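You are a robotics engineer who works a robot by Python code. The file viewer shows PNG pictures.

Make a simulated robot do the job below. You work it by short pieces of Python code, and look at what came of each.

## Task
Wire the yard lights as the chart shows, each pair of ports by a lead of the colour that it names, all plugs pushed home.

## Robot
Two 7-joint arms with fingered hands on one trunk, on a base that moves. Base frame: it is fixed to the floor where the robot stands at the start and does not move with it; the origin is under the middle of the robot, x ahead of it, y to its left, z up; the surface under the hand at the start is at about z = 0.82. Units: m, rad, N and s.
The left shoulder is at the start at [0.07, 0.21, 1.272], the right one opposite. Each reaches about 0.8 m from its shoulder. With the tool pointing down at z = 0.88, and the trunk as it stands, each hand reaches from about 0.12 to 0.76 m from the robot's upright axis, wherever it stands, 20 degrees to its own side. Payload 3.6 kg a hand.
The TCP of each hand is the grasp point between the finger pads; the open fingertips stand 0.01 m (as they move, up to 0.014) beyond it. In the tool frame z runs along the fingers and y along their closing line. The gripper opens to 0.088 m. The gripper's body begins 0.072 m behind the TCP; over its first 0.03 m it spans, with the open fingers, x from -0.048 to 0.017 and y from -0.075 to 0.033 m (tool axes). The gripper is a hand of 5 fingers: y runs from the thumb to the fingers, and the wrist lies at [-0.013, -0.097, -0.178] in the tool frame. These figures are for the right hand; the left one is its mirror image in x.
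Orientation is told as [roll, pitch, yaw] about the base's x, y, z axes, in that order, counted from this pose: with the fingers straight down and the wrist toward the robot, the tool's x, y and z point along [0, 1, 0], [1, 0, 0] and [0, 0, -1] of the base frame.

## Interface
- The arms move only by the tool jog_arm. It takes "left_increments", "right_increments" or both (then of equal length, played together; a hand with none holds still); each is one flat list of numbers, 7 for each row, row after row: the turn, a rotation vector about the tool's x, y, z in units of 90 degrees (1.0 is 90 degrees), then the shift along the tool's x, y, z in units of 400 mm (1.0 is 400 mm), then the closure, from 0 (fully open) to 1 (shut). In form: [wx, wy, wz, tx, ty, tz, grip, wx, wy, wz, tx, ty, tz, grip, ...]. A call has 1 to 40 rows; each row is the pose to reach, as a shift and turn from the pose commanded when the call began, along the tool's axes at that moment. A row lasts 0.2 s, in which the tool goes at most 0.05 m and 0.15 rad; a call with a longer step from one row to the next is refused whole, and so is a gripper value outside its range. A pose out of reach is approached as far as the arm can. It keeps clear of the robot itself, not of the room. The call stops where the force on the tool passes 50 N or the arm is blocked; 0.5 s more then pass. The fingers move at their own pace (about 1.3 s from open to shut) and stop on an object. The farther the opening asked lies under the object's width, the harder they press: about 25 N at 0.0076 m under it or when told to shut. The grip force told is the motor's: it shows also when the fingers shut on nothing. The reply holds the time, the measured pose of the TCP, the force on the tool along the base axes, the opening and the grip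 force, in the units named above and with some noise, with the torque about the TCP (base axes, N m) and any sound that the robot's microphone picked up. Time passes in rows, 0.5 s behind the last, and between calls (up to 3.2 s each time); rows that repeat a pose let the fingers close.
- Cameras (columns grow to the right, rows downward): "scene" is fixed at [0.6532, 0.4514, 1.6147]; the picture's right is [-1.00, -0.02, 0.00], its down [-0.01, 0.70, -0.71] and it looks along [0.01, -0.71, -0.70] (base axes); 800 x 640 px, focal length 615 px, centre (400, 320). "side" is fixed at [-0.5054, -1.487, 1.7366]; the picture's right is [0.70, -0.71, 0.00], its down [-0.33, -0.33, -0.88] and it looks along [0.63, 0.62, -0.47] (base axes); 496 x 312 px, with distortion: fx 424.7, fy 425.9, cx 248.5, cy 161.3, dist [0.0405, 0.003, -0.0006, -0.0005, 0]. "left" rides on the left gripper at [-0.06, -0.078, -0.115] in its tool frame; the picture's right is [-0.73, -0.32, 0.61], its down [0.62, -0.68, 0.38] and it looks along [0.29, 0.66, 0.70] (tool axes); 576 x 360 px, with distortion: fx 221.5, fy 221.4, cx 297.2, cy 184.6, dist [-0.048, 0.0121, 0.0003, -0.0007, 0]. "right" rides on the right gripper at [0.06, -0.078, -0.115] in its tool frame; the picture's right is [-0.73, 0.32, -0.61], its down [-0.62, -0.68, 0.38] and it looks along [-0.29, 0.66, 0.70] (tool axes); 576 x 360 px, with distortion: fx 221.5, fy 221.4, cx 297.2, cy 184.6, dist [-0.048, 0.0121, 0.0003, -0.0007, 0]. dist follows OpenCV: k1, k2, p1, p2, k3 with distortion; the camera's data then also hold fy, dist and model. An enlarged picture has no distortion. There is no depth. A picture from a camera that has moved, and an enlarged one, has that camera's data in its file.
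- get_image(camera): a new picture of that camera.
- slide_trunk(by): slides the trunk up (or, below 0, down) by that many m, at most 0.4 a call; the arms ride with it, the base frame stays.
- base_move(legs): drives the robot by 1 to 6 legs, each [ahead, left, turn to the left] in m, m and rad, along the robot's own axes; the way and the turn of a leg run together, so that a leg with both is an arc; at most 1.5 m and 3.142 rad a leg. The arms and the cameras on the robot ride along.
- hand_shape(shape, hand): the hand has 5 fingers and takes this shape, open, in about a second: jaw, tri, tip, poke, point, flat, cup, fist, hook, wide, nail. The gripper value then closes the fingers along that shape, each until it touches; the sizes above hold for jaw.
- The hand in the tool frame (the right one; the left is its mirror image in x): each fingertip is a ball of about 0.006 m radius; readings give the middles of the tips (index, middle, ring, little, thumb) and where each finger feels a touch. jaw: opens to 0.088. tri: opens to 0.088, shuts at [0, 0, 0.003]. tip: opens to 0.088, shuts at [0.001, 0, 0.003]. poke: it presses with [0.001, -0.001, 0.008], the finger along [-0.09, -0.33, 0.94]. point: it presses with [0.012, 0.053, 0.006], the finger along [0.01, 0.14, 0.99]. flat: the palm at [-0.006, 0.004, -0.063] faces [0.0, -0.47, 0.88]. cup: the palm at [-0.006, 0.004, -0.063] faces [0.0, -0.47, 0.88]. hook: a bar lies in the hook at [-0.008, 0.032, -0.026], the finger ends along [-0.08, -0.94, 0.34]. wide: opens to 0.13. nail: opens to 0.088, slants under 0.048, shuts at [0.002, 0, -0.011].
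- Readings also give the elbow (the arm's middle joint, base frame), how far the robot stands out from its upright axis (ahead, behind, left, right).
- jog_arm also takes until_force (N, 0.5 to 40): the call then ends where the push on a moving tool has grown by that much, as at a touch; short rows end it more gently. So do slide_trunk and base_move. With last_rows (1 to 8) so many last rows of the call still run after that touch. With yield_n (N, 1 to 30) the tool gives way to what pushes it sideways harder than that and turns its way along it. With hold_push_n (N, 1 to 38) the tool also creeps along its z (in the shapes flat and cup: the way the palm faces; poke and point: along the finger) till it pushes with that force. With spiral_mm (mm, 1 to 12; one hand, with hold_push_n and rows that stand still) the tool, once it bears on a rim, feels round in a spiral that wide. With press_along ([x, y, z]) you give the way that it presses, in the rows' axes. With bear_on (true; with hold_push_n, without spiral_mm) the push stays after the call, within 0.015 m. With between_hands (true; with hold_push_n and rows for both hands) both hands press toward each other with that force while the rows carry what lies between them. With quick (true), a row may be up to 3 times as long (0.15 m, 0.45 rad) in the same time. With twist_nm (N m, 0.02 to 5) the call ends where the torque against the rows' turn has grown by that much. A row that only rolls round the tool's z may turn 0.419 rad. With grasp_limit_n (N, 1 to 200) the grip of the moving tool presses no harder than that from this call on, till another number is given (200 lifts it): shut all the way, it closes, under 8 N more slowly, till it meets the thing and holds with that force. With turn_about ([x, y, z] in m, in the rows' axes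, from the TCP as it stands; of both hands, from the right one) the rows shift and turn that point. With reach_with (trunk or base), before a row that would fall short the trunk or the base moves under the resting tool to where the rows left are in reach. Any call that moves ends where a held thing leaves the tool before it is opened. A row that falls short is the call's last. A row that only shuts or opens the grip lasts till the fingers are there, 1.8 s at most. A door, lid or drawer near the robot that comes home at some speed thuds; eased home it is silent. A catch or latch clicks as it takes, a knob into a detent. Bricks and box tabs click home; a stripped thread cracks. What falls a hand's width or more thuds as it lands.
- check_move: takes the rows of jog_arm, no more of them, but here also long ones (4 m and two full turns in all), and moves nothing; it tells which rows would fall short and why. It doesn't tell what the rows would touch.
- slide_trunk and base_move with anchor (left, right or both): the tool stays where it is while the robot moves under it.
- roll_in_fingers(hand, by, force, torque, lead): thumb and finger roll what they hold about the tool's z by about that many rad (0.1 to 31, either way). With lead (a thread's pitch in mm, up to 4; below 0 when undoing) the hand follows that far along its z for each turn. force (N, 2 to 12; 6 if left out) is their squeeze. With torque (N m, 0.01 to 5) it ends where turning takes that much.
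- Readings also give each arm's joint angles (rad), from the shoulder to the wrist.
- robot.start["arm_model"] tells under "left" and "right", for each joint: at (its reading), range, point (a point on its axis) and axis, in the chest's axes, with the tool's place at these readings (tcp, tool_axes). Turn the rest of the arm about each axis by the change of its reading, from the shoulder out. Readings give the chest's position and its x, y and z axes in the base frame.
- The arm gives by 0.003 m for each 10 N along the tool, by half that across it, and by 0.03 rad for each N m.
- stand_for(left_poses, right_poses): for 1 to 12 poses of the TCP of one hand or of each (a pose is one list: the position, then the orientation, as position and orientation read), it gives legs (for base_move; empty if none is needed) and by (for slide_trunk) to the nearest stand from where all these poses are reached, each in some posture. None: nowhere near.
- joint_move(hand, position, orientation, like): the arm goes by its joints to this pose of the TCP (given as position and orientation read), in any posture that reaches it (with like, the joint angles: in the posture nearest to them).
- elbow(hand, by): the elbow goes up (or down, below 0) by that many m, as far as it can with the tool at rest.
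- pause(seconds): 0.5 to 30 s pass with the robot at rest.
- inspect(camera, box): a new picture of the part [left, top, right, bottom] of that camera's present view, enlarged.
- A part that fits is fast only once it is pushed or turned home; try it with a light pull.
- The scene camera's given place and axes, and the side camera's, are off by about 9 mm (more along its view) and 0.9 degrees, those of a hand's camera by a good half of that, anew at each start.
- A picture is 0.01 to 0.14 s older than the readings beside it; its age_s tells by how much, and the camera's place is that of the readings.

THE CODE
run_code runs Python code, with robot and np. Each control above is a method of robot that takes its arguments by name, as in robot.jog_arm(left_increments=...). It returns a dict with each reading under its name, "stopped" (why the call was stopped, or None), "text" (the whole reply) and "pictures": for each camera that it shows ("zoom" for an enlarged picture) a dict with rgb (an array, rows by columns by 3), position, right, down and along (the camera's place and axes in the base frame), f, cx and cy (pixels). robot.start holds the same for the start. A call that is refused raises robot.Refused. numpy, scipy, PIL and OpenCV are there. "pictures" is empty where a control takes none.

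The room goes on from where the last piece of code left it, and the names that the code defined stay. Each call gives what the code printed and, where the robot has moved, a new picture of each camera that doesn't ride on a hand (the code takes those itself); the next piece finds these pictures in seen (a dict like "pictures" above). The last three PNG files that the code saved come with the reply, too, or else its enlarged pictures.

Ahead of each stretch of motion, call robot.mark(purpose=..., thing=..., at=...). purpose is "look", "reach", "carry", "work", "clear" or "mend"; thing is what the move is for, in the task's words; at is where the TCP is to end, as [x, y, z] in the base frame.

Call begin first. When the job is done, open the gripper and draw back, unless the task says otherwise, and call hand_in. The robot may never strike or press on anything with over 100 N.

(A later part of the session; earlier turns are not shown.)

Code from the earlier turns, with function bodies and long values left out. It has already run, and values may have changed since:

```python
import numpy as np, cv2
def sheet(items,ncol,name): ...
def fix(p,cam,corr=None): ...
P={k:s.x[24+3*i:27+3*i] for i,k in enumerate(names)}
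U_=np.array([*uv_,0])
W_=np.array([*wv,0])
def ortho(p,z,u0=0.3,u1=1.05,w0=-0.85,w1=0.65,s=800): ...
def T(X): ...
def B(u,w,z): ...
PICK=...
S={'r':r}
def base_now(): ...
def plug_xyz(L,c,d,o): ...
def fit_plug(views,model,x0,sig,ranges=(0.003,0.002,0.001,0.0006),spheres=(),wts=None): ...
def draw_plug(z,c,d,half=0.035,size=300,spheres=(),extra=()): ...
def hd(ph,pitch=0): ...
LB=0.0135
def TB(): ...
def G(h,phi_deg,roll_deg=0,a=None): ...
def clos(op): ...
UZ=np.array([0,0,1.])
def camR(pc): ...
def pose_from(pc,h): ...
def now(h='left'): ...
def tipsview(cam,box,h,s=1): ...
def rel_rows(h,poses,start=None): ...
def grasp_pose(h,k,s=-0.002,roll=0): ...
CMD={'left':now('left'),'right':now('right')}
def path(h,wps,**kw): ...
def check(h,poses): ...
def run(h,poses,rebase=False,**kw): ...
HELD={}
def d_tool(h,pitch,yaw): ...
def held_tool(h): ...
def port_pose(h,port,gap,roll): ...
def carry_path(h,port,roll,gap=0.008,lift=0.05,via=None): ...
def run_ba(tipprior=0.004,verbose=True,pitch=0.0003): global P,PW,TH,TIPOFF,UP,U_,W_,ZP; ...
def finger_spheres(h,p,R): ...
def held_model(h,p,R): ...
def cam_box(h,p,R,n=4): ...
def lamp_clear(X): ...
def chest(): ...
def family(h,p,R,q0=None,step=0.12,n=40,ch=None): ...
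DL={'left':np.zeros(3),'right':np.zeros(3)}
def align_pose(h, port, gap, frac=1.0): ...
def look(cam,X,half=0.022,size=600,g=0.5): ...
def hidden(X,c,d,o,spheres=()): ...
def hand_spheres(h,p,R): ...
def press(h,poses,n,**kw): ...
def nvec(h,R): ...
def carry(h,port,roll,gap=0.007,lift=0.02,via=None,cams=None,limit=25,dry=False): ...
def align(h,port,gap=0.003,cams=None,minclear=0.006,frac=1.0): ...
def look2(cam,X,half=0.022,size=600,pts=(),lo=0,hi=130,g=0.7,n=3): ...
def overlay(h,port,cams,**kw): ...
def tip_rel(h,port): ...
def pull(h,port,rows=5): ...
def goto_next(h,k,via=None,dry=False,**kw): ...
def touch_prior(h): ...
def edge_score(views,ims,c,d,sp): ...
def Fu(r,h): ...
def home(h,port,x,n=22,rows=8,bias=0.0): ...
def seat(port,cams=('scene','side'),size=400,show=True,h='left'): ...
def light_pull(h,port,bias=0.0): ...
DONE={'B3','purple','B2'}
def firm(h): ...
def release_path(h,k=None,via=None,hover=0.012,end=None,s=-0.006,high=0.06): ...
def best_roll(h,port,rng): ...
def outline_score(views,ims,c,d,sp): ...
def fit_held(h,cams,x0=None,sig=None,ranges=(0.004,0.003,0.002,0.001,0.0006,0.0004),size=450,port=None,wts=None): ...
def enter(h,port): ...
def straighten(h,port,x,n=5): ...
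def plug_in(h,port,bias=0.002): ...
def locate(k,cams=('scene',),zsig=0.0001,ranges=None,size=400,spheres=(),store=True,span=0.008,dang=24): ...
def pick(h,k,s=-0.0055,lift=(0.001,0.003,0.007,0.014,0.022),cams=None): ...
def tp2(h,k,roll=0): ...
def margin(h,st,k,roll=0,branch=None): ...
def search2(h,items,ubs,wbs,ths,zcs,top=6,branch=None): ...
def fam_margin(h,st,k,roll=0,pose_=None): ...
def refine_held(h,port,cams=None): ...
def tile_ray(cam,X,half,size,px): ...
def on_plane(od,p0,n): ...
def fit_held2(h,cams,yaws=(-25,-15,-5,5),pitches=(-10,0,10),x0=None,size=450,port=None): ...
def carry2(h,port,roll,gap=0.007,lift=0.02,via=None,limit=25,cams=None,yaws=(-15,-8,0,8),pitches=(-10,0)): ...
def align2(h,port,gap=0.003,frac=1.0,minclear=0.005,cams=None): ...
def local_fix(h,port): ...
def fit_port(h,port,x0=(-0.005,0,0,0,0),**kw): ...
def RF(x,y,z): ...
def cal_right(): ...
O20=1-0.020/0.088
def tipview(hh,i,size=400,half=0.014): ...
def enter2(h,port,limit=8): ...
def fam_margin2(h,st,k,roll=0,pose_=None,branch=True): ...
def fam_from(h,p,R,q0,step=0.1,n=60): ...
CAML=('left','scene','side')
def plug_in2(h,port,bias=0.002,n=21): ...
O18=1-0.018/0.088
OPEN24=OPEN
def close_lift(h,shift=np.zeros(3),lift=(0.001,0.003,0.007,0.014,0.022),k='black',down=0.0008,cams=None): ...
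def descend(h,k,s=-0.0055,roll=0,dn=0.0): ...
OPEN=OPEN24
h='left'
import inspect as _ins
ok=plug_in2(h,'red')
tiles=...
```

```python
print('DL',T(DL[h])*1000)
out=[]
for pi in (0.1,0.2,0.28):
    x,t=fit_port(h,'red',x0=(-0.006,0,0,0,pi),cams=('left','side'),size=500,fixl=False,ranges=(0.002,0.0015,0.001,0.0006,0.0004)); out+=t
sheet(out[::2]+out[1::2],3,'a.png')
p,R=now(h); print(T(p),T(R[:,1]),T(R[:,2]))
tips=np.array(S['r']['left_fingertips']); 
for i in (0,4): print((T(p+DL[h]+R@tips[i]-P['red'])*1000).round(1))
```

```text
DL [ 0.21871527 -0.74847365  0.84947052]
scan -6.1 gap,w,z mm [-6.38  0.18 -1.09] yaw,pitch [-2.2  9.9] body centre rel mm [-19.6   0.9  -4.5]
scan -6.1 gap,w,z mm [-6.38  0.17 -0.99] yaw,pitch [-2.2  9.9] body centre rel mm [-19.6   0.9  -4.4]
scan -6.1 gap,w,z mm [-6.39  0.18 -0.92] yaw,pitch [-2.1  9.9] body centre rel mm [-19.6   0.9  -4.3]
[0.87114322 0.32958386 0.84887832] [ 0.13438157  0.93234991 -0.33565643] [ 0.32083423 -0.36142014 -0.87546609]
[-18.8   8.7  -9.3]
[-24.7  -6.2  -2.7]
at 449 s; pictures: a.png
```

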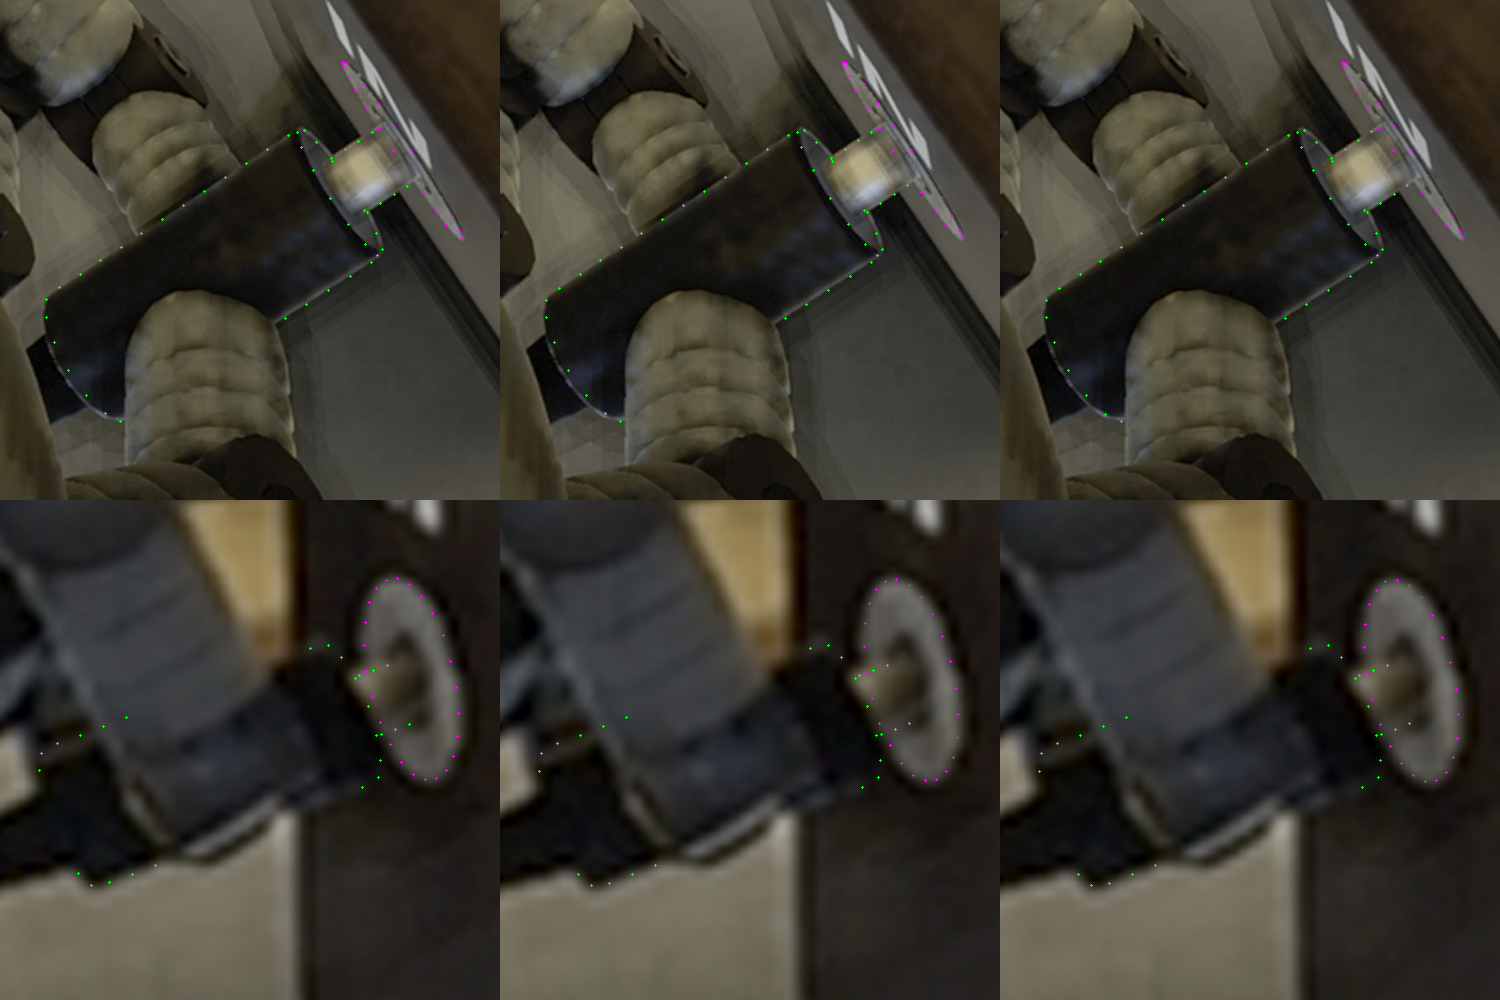

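```python
S['x']=x
L=LB-x[0]+HELD[h][0]; corr=(L*np.tan(x[3])-x[1])*W_+(L*np.tan(x[4])-x[2])*UZ; print(T(corr)*1000)
p,R=CMD[h]
robot.mark(purpose='work',thing='straighten the plug in the red light port',at=list(p+corr))
r=press(h,[(p+corr*f,R,1.0) for f in (0.35,0.7,1,1,1)],6)
x,t=fit_port(h,'red',x0=(-0.005,0,0,0,0.05),cams=('left','side'),size=500,ranges=(0.002,0.0015,0.001,0.0006,0.0004)); S['x']=x
sheet(t,2,'a.png')
```

```text
[-6.85440842e-17 -1.08366774e+00  5.16760924e+00]
t 450.1 stop None tcp(u,w,z) [0.8725 0.3268 0.8523] F [-8.8  1.7 -4. ] open 0.0004 grip 25.2 q [0.042, 0.744, 0.625, 1.037, 0.346, -1.168, 1.422]
   left_mean force: [-7.93, 5.02, -4.6] | left_touch: [[-0.004, 0.0024, -0.0101], -, -, -, [-0.0032, -0.0106, -0.0105]] | right_mean force: [0.02, 0.26, -0.05] | left joints allow a turn about the tool's z of: [0.873, -0.698]
   now [0.871  0.3275 0.8535] now-cmd mm [-0.2 -1.  -0.6] deg [-0.01  0.03 -0.08]
rings {'red': 22, 'green': 21} DL mm [ 0.4 -0.2  0.3] res 0.22
scan -2.1 gap,w,z mm [-2.32 -0.29  0.97] yaw,pitch [1.5 2.2] body centre rel mm [-15.8  -0.7   0.4]
at 450 s; pictures: scene, side, a.png
```

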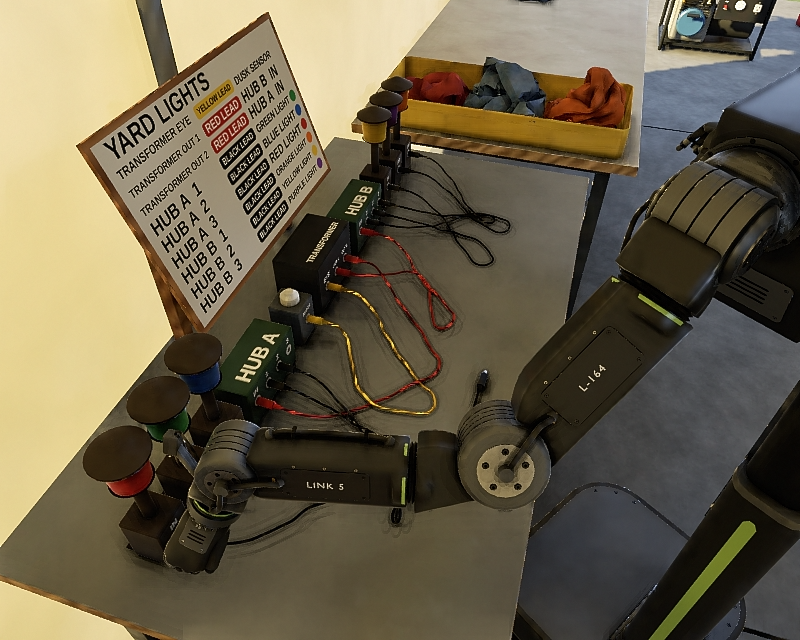

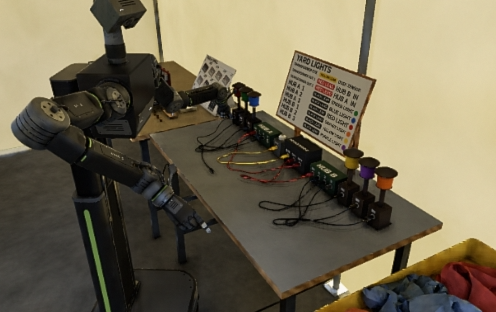

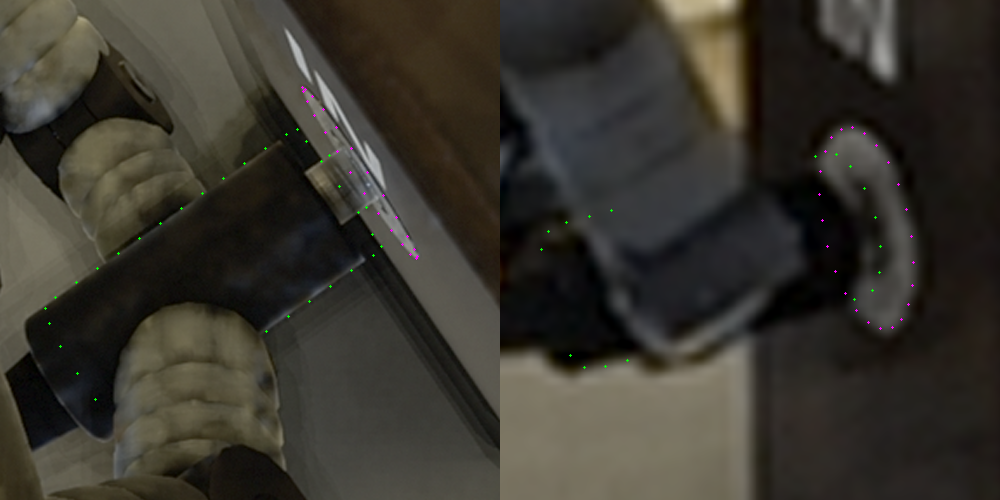

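```python
ok,t2=home(h,'red',np.array([-0.0043,0,0,0,0]),n=21,bias=0.001)
print(ok, 'snap' in S['r']['text'])
tiles=[look2('left',P['red']-0.012*U_,half=0.022,size=600,hi=160),look2('side',P['red']-0.012*U_,half=0.04,size=600,hi=160)]
sheet(tiles,2,'a.png')
```

```text
t 451.9 stop None tcp(u,w,z) [0.8754 0.3267 0.8527] F [-16.    3.7  -6.2] open 0.0007 grip 25.3 q [0.077, 0.754, 0.606, 0.997, 0.34, -1.157, 1.415]
   left_mean force: [-11.85, 7.16, -5.53] | left_touch: [[-0.0033, 0.003, -0.0103], -, -, -, [-0.0034, -0.0107, -0.0094]] | right_mean force: [0.02, -0.06, -0.08] | left joints allow a turn about the tool's z of: [0.873, -0.524] | heard: snap
   now [0.876  0.3271 0.8538] now-cmd mm [ 5.   0.5 -0. ] deg [-0.    0.05  0.08]
face edge-on, DL kept [ 0.4 -0.2  0.3]
scan -0.4 gap,w,z mm [-1.1  -0.18 -0.18] yaw,pitch [ 0.2 10.3] body centre rel mm [-14.4  -0.2  -2.8]
t 453.0 stop None tcp(u,w,z) [0.8761 0.3275 0.8529] F [-4.2  3.3 -3.4] open 0.0007 grip 25.0 q [0.054, 0.747, 0.62, 1.025, 0.344, -1.161, 1.417]
   left_touch: [[-0.0043, 0.0019, -0.0096], -, -, -, [-0.0048, -0.0102, -0.0096]] | left joints allow a turn about the tool's z of: [0.873, -0.698]
   now [0.8731 0.3269 0.8536] now-cmd mm [ 4.6 -1.2  1.3] deg [ 0.01 -0.06 -0.29]
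t 453.8 stop None tcp(u,w,z) [0.875  0.3259 0.8523] F [ 2.1  3.5 -1.8] open 0.0007 grip 24.8 q [0.045, 0.742, 0.625, 1.037, 0.346, -1.164, 1.419]
   left_touch: [[-0.0039, 0.0019, -0.0106], -, -, -, [-0.0048, -0.01, -0.0109]] | left joints allow a turn about the tool's z of: [0.873, -0.698]
   now [0.8737 0.3264 0.852 ] now-cmd mm [ 3.3 -0.6 -1.5] deg [-0.06 -0.09  0.06]
face edge-on, DL kept [ 0.4 -0.2  0.3]
scan 0.0 gap,w,z mm [-0.67 -0.54 -0.25] yaw,pitch [ 2.  10.3] body centre rel mm [-13.9  -1.   -2.8]
True False
at 454 s; pictures: scene, side, a.png
```

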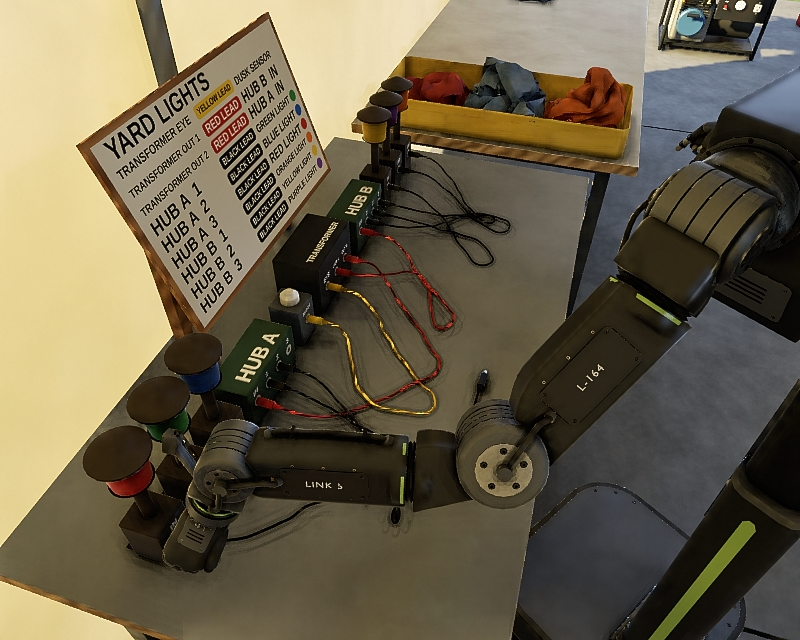

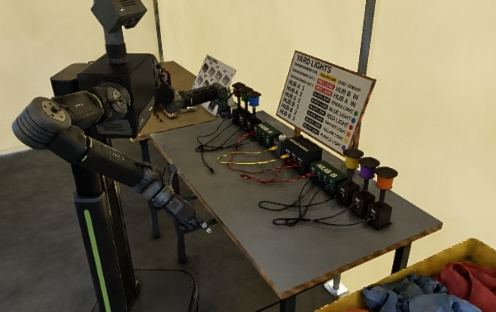

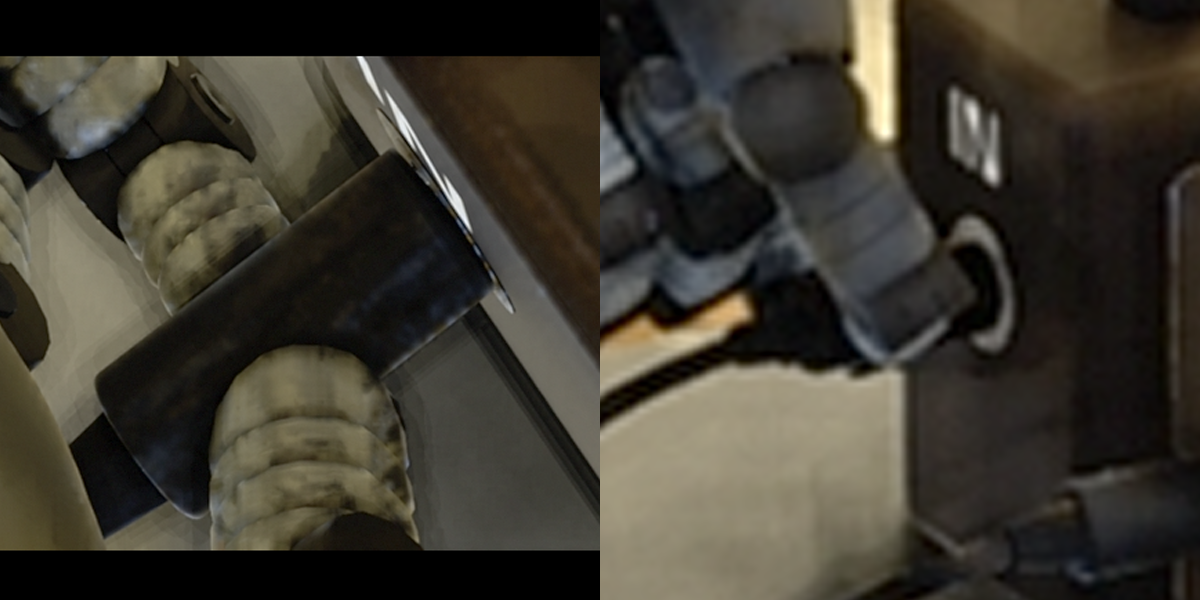

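```python
DONE.add('red')
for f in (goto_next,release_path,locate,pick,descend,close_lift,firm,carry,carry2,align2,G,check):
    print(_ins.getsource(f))
print(PICK['K3a'])
```

```text
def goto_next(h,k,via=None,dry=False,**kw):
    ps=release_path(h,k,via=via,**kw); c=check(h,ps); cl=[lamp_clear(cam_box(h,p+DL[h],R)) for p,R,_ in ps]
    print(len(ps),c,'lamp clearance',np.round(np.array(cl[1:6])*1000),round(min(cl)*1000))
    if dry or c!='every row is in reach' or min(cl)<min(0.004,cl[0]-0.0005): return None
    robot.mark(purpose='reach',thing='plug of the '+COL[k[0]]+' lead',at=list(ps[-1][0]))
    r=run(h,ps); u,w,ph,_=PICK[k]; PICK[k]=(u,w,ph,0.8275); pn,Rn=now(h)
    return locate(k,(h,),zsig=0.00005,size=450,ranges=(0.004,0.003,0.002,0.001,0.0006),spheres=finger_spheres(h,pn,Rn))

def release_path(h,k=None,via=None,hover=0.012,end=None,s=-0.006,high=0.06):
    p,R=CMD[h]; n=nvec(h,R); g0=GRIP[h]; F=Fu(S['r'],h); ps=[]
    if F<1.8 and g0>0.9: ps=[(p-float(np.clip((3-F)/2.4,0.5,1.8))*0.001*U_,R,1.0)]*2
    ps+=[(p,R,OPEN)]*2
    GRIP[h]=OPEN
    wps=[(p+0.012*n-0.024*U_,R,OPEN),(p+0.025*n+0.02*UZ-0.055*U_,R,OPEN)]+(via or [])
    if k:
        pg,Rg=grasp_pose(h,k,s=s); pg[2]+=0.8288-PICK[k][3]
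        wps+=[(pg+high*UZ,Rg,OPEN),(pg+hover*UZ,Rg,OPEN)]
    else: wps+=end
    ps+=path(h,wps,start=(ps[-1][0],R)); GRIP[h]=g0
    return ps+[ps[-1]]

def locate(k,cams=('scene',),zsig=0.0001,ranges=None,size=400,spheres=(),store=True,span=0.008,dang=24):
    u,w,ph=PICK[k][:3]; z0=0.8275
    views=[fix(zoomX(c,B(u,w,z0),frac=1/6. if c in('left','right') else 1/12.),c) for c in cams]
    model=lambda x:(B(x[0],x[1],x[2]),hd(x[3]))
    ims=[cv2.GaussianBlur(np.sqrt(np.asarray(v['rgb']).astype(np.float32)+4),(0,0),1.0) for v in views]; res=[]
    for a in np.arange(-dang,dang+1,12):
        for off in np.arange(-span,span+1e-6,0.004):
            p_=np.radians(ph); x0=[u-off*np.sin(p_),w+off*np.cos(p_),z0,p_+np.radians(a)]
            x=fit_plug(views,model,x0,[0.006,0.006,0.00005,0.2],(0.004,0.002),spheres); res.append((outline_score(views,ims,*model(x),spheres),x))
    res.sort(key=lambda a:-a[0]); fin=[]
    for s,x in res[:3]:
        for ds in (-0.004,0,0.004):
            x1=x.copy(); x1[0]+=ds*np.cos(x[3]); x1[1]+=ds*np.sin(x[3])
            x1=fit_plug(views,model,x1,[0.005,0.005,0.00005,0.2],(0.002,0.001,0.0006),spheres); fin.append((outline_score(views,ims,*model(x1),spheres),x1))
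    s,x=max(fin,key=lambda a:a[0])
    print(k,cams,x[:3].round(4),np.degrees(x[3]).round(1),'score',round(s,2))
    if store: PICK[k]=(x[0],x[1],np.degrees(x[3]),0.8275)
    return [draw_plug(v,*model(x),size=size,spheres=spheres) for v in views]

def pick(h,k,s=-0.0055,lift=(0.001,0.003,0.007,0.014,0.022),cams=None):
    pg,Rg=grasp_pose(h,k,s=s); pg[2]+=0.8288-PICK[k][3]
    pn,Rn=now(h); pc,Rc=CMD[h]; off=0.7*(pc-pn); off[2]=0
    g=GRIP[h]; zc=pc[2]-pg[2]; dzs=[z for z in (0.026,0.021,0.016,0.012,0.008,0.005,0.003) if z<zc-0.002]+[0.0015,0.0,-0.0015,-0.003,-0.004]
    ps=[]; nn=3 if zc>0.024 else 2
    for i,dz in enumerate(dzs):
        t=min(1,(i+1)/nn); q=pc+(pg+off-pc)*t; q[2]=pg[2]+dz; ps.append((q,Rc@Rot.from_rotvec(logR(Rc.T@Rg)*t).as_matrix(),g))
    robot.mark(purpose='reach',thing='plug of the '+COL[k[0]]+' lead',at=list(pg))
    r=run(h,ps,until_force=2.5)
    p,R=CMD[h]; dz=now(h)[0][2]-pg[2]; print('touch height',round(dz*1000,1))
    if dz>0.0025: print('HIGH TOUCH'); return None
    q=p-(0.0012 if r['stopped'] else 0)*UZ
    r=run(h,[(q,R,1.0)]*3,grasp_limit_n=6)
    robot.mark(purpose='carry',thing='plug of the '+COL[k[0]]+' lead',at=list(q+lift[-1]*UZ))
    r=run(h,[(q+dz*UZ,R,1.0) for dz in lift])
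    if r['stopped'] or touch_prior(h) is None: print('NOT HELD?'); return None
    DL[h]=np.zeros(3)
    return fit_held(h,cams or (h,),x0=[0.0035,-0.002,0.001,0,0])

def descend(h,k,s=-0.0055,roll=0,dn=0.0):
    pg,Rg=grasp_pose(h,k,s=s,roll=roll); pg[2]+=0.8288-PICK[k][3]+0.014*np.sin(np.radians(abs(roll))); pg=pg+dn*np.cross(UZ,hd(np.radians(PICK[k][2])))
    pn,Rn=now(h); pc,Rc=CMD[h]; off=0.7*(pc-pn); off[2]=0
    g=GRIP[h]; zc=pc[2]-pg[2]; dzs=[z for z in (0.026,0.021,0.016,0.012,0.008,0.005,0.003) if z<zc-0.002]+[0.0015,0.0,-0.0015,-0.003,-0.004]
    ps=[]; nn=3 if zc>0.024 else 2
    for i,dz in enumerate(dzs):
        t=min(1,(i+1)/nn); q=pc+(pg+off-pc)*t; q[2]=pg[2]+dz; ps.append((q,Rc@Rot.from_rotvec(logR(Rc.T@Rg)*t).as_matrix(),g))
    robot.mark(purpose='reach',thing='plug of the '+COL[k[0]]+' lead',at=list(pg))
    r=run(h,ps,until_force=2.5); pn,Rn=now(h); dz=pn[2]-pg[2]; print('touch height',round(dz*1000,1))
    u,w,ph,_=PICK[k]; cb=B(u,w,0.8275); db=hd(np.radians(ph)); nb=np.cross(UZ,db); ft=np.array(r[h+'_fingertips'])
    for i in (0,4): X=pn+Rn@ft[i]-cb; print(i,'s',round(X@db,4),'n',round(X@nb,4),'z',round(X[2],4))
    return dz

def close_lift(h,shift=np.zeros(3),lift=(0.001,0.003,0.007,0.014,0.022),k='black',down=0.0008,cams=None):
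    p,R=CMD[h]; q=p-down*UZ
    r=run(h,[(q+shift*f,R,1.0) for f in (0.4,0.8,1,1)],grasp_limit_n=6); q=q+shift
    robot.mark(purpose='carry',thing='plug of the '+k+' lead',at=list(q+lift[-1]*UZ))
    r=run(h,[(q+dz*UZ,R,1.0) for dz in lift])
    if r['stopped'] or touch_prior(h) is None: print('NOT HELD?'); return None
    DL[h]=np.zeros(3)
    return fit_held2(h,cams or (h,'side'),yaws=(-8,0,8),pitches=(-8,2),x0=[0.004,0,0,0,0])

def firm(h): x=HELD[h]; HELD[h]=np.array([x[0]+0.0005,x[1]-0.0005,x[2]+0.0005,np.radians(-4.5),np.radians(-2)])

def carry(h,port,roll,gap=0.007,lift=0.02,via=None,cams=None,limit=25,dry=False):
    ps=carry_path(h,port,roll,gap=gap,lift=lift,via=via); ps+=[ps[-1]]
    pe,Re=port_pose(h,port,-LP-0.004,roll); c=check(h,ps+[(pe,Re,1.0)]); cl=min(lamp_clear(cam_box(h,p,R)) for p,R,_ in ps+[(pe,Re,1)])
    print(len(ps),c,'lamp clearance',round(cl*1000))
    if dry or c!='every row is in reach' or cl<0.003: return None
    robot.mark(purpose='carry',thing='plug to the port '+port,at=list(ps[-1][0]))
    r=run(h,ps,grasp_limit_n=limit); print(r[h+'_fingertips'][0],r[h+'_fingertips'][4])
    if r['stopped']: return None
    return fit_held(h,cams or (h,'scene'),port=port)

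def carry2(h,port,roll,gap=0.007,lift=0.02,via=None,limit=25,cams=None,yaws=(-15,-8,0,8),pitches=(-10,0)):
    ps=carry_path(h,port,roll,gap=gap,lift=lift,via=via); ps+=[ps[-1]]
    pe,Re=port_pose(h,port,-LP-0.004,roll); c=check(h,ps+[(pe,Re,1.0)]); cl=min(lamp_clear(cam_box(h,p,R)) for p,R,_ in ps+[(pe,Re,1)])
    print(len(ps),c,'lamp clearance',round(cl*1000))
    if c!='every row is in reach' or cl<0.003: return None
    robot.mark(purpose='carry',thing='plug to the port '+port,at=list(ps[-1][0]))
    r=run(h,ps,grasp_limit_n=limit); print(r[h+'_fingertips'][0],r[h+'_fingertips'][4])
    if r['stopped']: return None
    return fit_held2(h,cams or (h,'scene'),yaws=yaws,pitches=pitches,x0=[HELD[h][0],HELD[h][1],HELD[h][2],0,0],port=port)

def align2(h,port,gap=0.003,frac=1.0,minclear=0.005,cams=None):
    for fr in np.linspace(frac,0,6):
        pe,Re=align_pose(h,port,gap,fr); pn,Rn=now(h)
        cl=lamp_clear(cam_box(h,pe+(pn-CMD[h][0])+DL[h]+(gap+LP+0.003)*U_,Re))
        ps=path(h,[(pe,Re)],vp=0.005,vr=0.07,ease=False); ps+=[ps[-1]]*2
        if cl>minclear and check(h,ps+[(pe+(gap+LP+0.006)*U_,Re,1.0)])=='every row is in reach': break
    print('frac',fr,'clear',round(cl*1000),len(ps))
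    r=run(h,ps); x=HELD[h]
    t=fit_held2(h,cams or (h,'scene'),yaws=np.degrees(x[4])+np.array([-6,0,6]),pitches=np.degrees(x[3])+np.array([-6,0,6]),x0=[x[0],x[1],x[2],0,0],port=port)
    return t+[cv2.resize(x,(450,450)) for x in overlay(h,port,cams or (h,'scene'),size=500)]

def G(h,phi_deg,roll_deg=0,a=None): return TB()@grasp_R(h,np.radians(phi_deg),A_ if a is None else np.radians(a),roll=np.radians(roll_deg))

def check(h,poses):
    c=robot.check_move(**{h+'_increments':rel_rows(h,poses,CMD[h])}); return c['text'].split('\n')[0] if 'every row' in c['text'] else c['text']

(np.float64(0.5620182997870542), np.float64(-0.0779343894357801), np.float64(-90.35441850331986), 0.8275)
at 454 s; pictures: none, as the robot has not moved
```

```python
t=locate('K3a',('scene','side'),dang=12,span=0.008,size=500)
pic=robot.get_image(camera='scene')['pictures']['scene']
o=ortho(fix(pic,'scene'),0.826,0.48,0.92,-0.25,0.40,1500)
print(o.shape)
sheet(t,2,'a.png')
from PIL import Image
Image.fromarray(np.asarray(o).astype(np.uint8)).save('b.png')
print(OPEN,OPEN24,O20,O18)
for via in ([(B(0.72,0.22,0.93),G(h,-30,0),OPEN)],[(B(0.72,0.2,0.93),G(h,-45,0),OPEN)],[(B(0.70,0.16,0.92),G(h,-45,0),OPEN)]):
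    goto_next(h,'K3a',via=via,hover=0.013,dry=True)
```

```text
K3a ('scene', 'side') [ 0.5677 -0.0783  0.828 ] -91.6 score 3.97
(660, 975, 3)
0.7272727272727273 0.7272727272727273 0.7727272727272727 0.7954545454545454
19 every row is in reach lamp clearance [  6.  17.  45.  83. 125.] 6
19 every row is in reach lamp clearance [  6.  17.  49.  81. 115.] 6
19 every row is in reach lamp clearance [  6.  16.  45.  78. 115.] 6
at 454 s; pictures: scene, side, a.png, b.png
```

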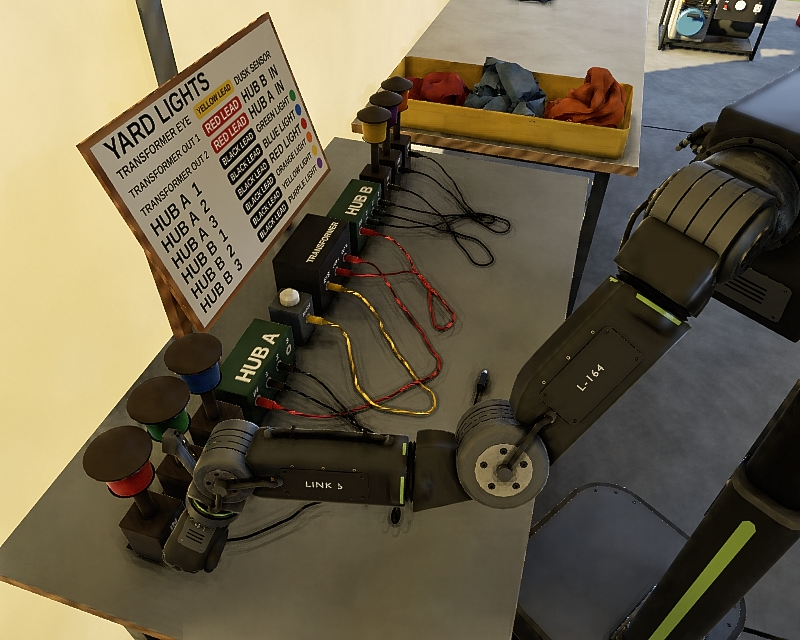

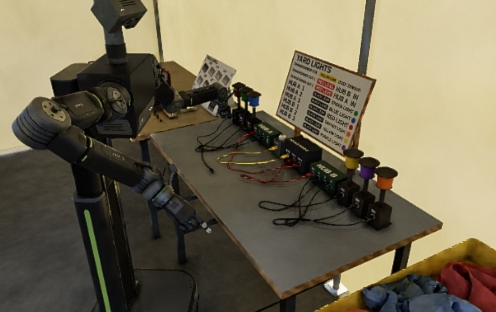

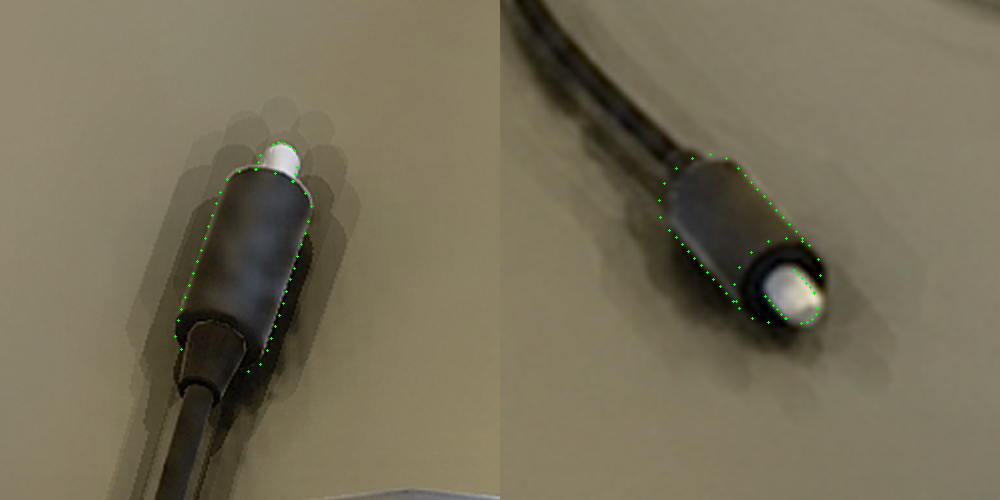

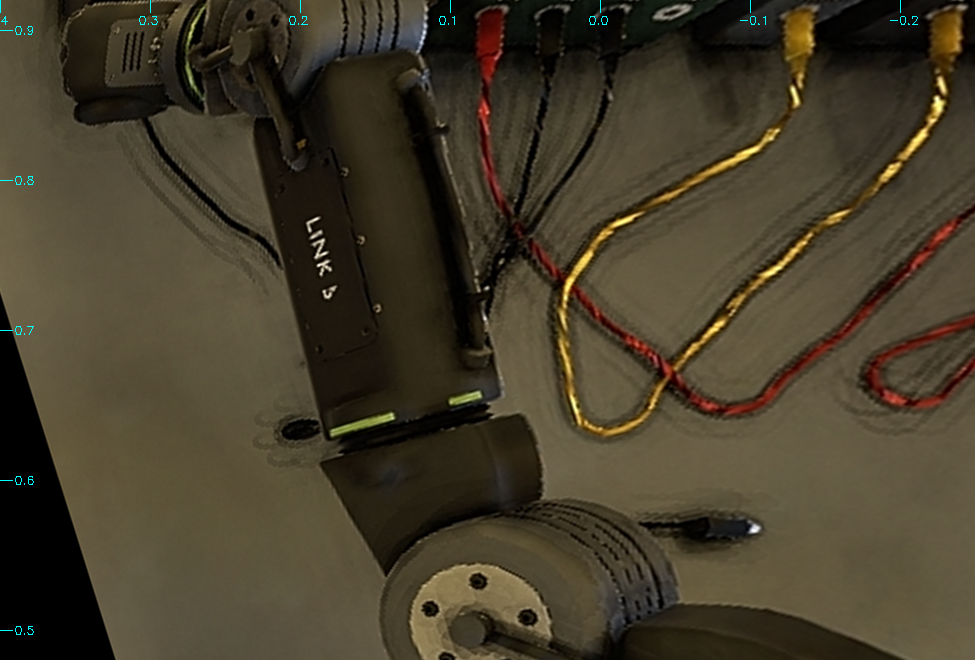

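```python
t=goto_next(h,'K3a',via=[(B(0.72,0.2,0.93),G(h,-45,0),OPEN)],hover=0.013)
sheet(t,2,'a.png')
```

```text
19 every row is in reach lamp clearance [  6.  17.  49.  81. 115.] 6
t 459.4 stop None tcp(u,w,z) [ 0.5668 -0.0812  0.8322] F [ 0.6  0.2 -0.3] open 0.025 grip 0.1 q [-0.747, 0.248, 0.012, 2.204, 0.126, -0.611, 0.906]
   left joints allow a turn about the tool's z of: [5.236, -0.524]
   now [ 0.5658 -0.0798  0.8307] now-cmd mm [-2.5 -1.7 -0.5] deg [ 0.19 -0.12  0.03]
K3a ('left',) [ 0.5673 -0.0788  0.8275] -93.0 score 1.84
at 459 s; pictures: scene, side, a.png
```

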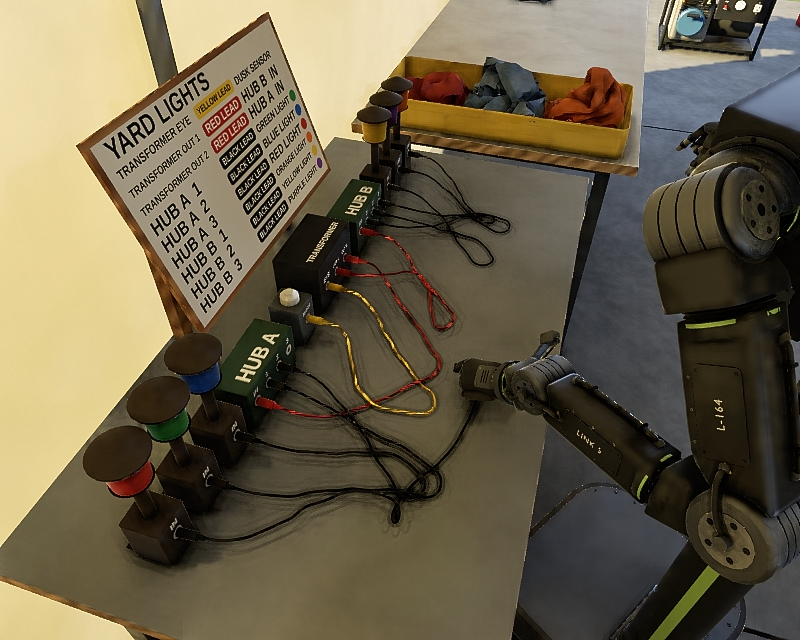

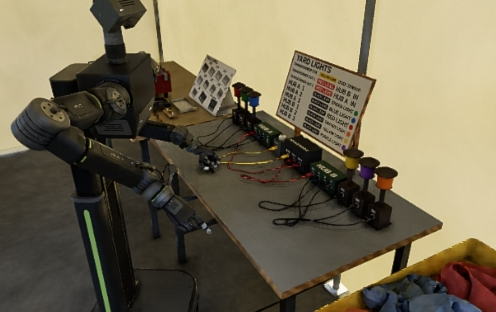

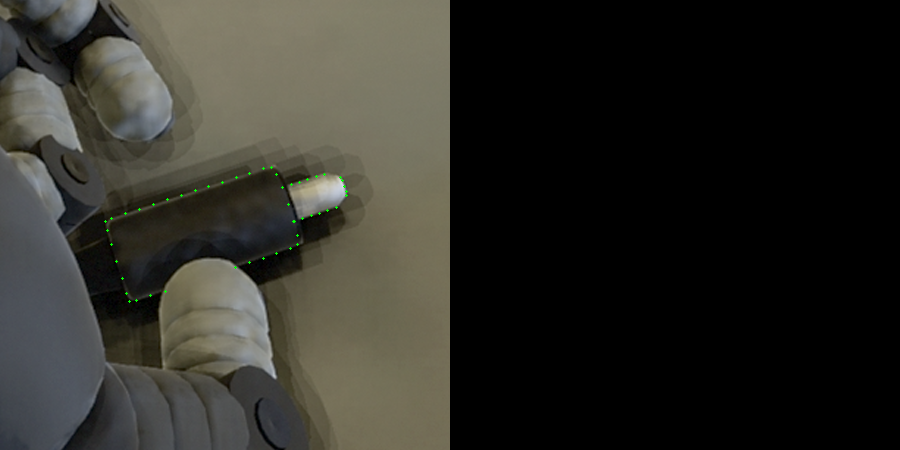

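```python
t=seat('red',size=500)
pics=[robot.get_image(camera='scene')['pictures']['scene'] for i in range(1)]
o=ortho(fix(pics[0],'scene'),0.826,0.52,0.92,-0.15,0.38,2200)
Image.fromarray(np.asarray(o).astype(np.uint8)).save('b.png')
t2=look2('scene',B(0.635,0.14,0.826),half=0.085,size=1000,hi=150)
sheet([t2],1,'c.png')
sheet(t,2,'a.png')
```

```text
red gap,w,z mm [-0.38 -0.29 -0.17] yaw,pitch [ 4.3 -0.1]
at 459 s; pictures: b.png, c.png, a.png
```

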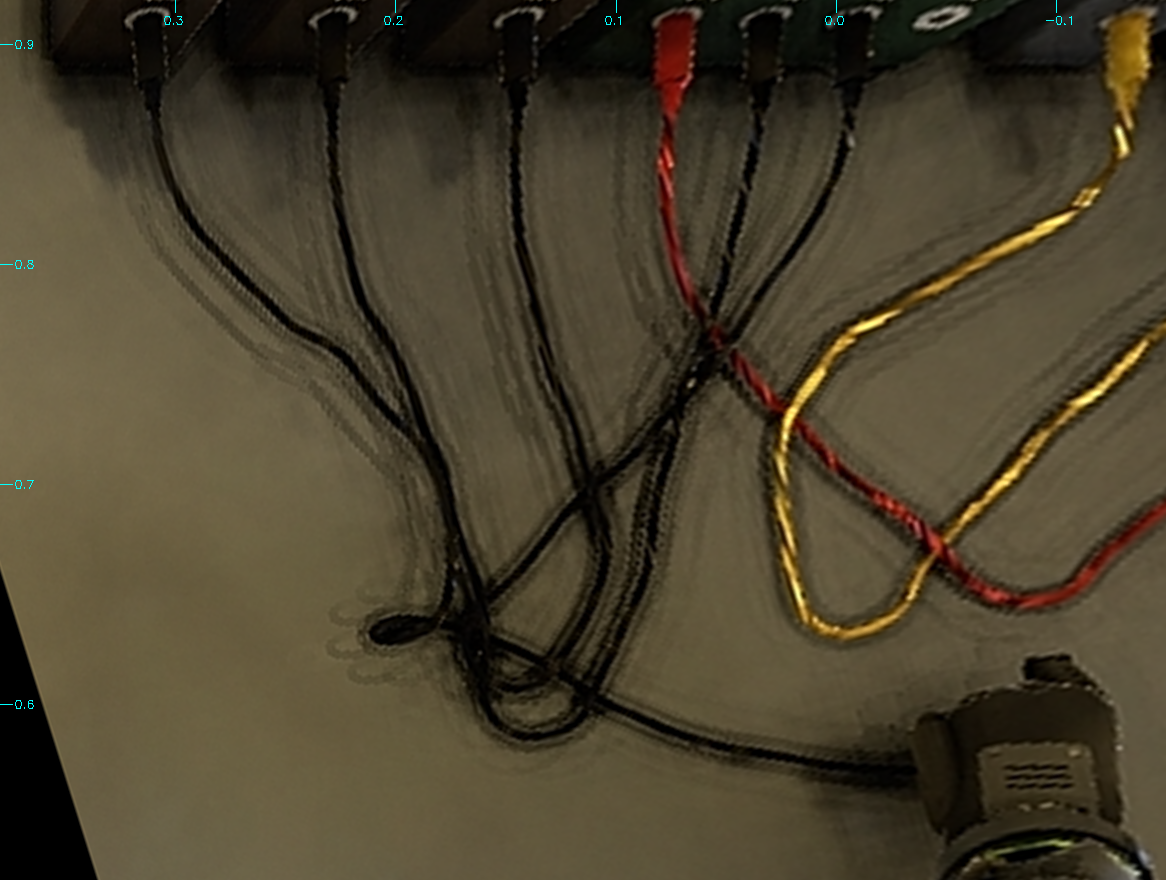

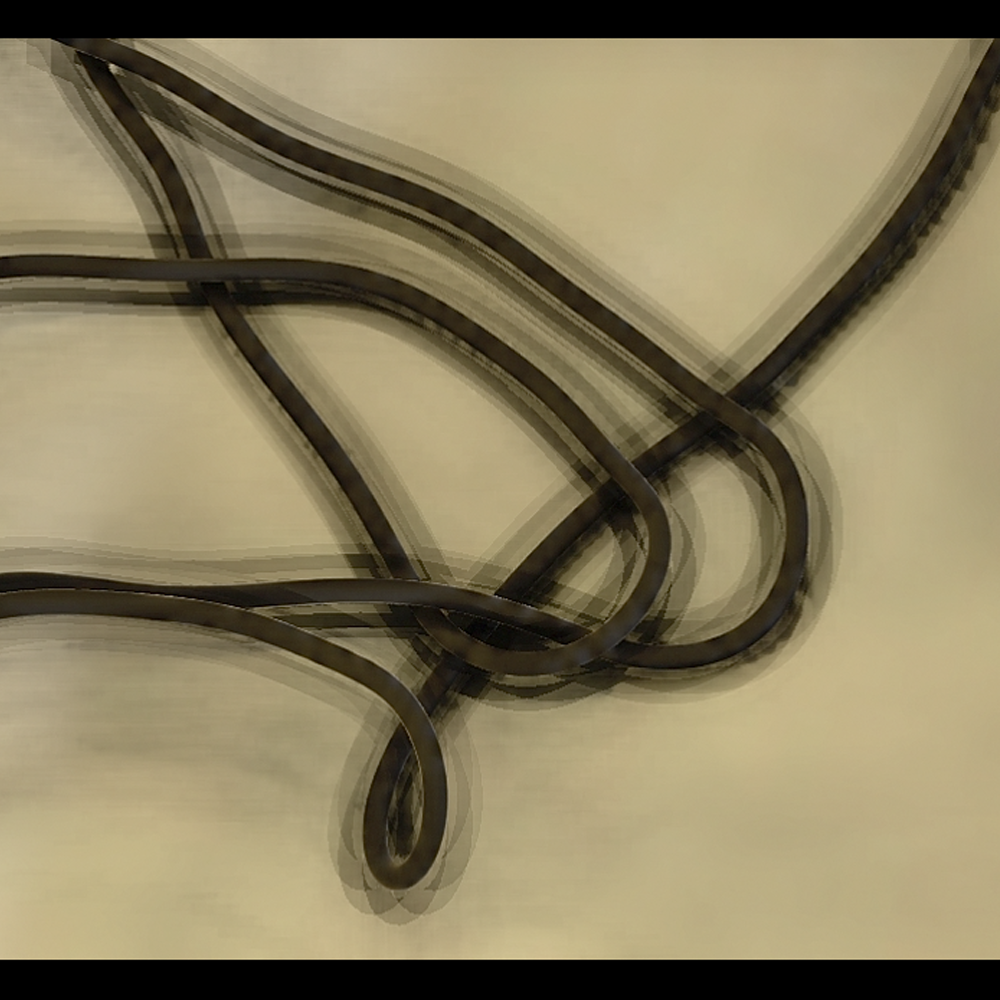

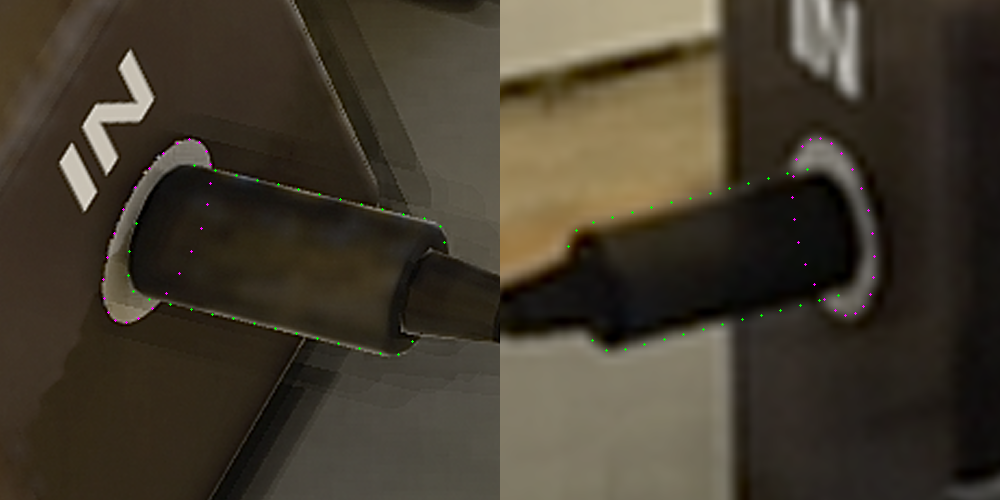

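```python
dz=descend(h,'K3a',s=-0.0055)
if dz<0.0025:
    t=close_lift(h,down=0.001)
    if t: sheet(t,2,'a.png')
```

```text
t 461.7 stop stopped in row 8 (left hand): the force on the tool changed by as much as was asked; the commanded pose now lies on the row's line, as far along as the tool got tcp(u,w,z) [ 0.5691 -0.0773  0.8171] F [0.2 0.4 2.1] open 0.0241 grip 0.0 q [-0.731, 0.276, 0.0, 2.147, 0.15, -0.565, 0.894]
   left_touch: [[0.0021, 0.0144, -0.0054], [0.0108, 0.0012, -0.0194], -, -, -] | left joints allow a turn about the tool's z of: [5.236, -0.524] | stopped in row 8 (left hand): the force on the tool changed by as much as was asked; the commanded pose now lies on the row's line, as far along as the tool got
   now [ 0.5697 -0.077   0.818 ] now-cmd mm [0.2 0.8 3.8] deg [ 0.36 -0.22  0.  ]
touch height -0.2
0 s -0.0058 n 0.02 z 0.0001
4 s -0.0072 n -0.0168 z 0.0012
t 463.6 stop None tcp(u,w,z) [ 0.569  -0.0774  0.8166] F [-0.6  0.2  2.1] open 0.0081 grip 5.1 q [-0.731, 0.276, 0.0, 2.145, 0.15, -0.564, 0.894]
   left_mean force: [-0.13, 0.14, 2.36] | left_touch: [[-0.001, 0.0073, -0.009], -, -, -, [-0.0018, -0.0094, -0.0098]] | right_mean force: [0.07, 0.02, 0.14] | left joints allow a turn about the tool's z of: [5.236, -0.524]
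   now [ 0.5696 -0.0771  0.8175] now-cmd mm [-0.1 -0.1  0.5] deg [-0.03 -0.02 -0.  ]
t 465.2 stop None tcp(u,w,z) [ 0.569  -0.0774  0.8385] F [0.1 0.7 0.6] open 0.008 grip 2.9 q [-0.752, 0.286, 0.019, 2.227, 0.161, -0.627, 0.901]
   left_touch: [[-0.0026, 0.0049, -0.0094], -, -, -, [-0.002, -0.0072, -0.0121]] | left joints allow a turn about the tool's z of: [5.236, -0.698]
   now [ 0.5687 -0.076   0.8387] now-cmd mm [-1.   1.  -0.3] deg [-0.04  0.13 -0.02]
[(3.77, -8.0, -4.0), (3.77, -8.0, -4.0), (3.77, -8.0, -4.0), (3.74, -8.0, -4.0), (3.38, -1.0, 1.0)]
held [ 5.2 -1.3  1.5] [-7.6 -3.5] tip [ 0.5643 -0.1005  0.8533] dir [-0.113 -0.986  0.126]
at 465 s; pictures: scene, side, a.png
```

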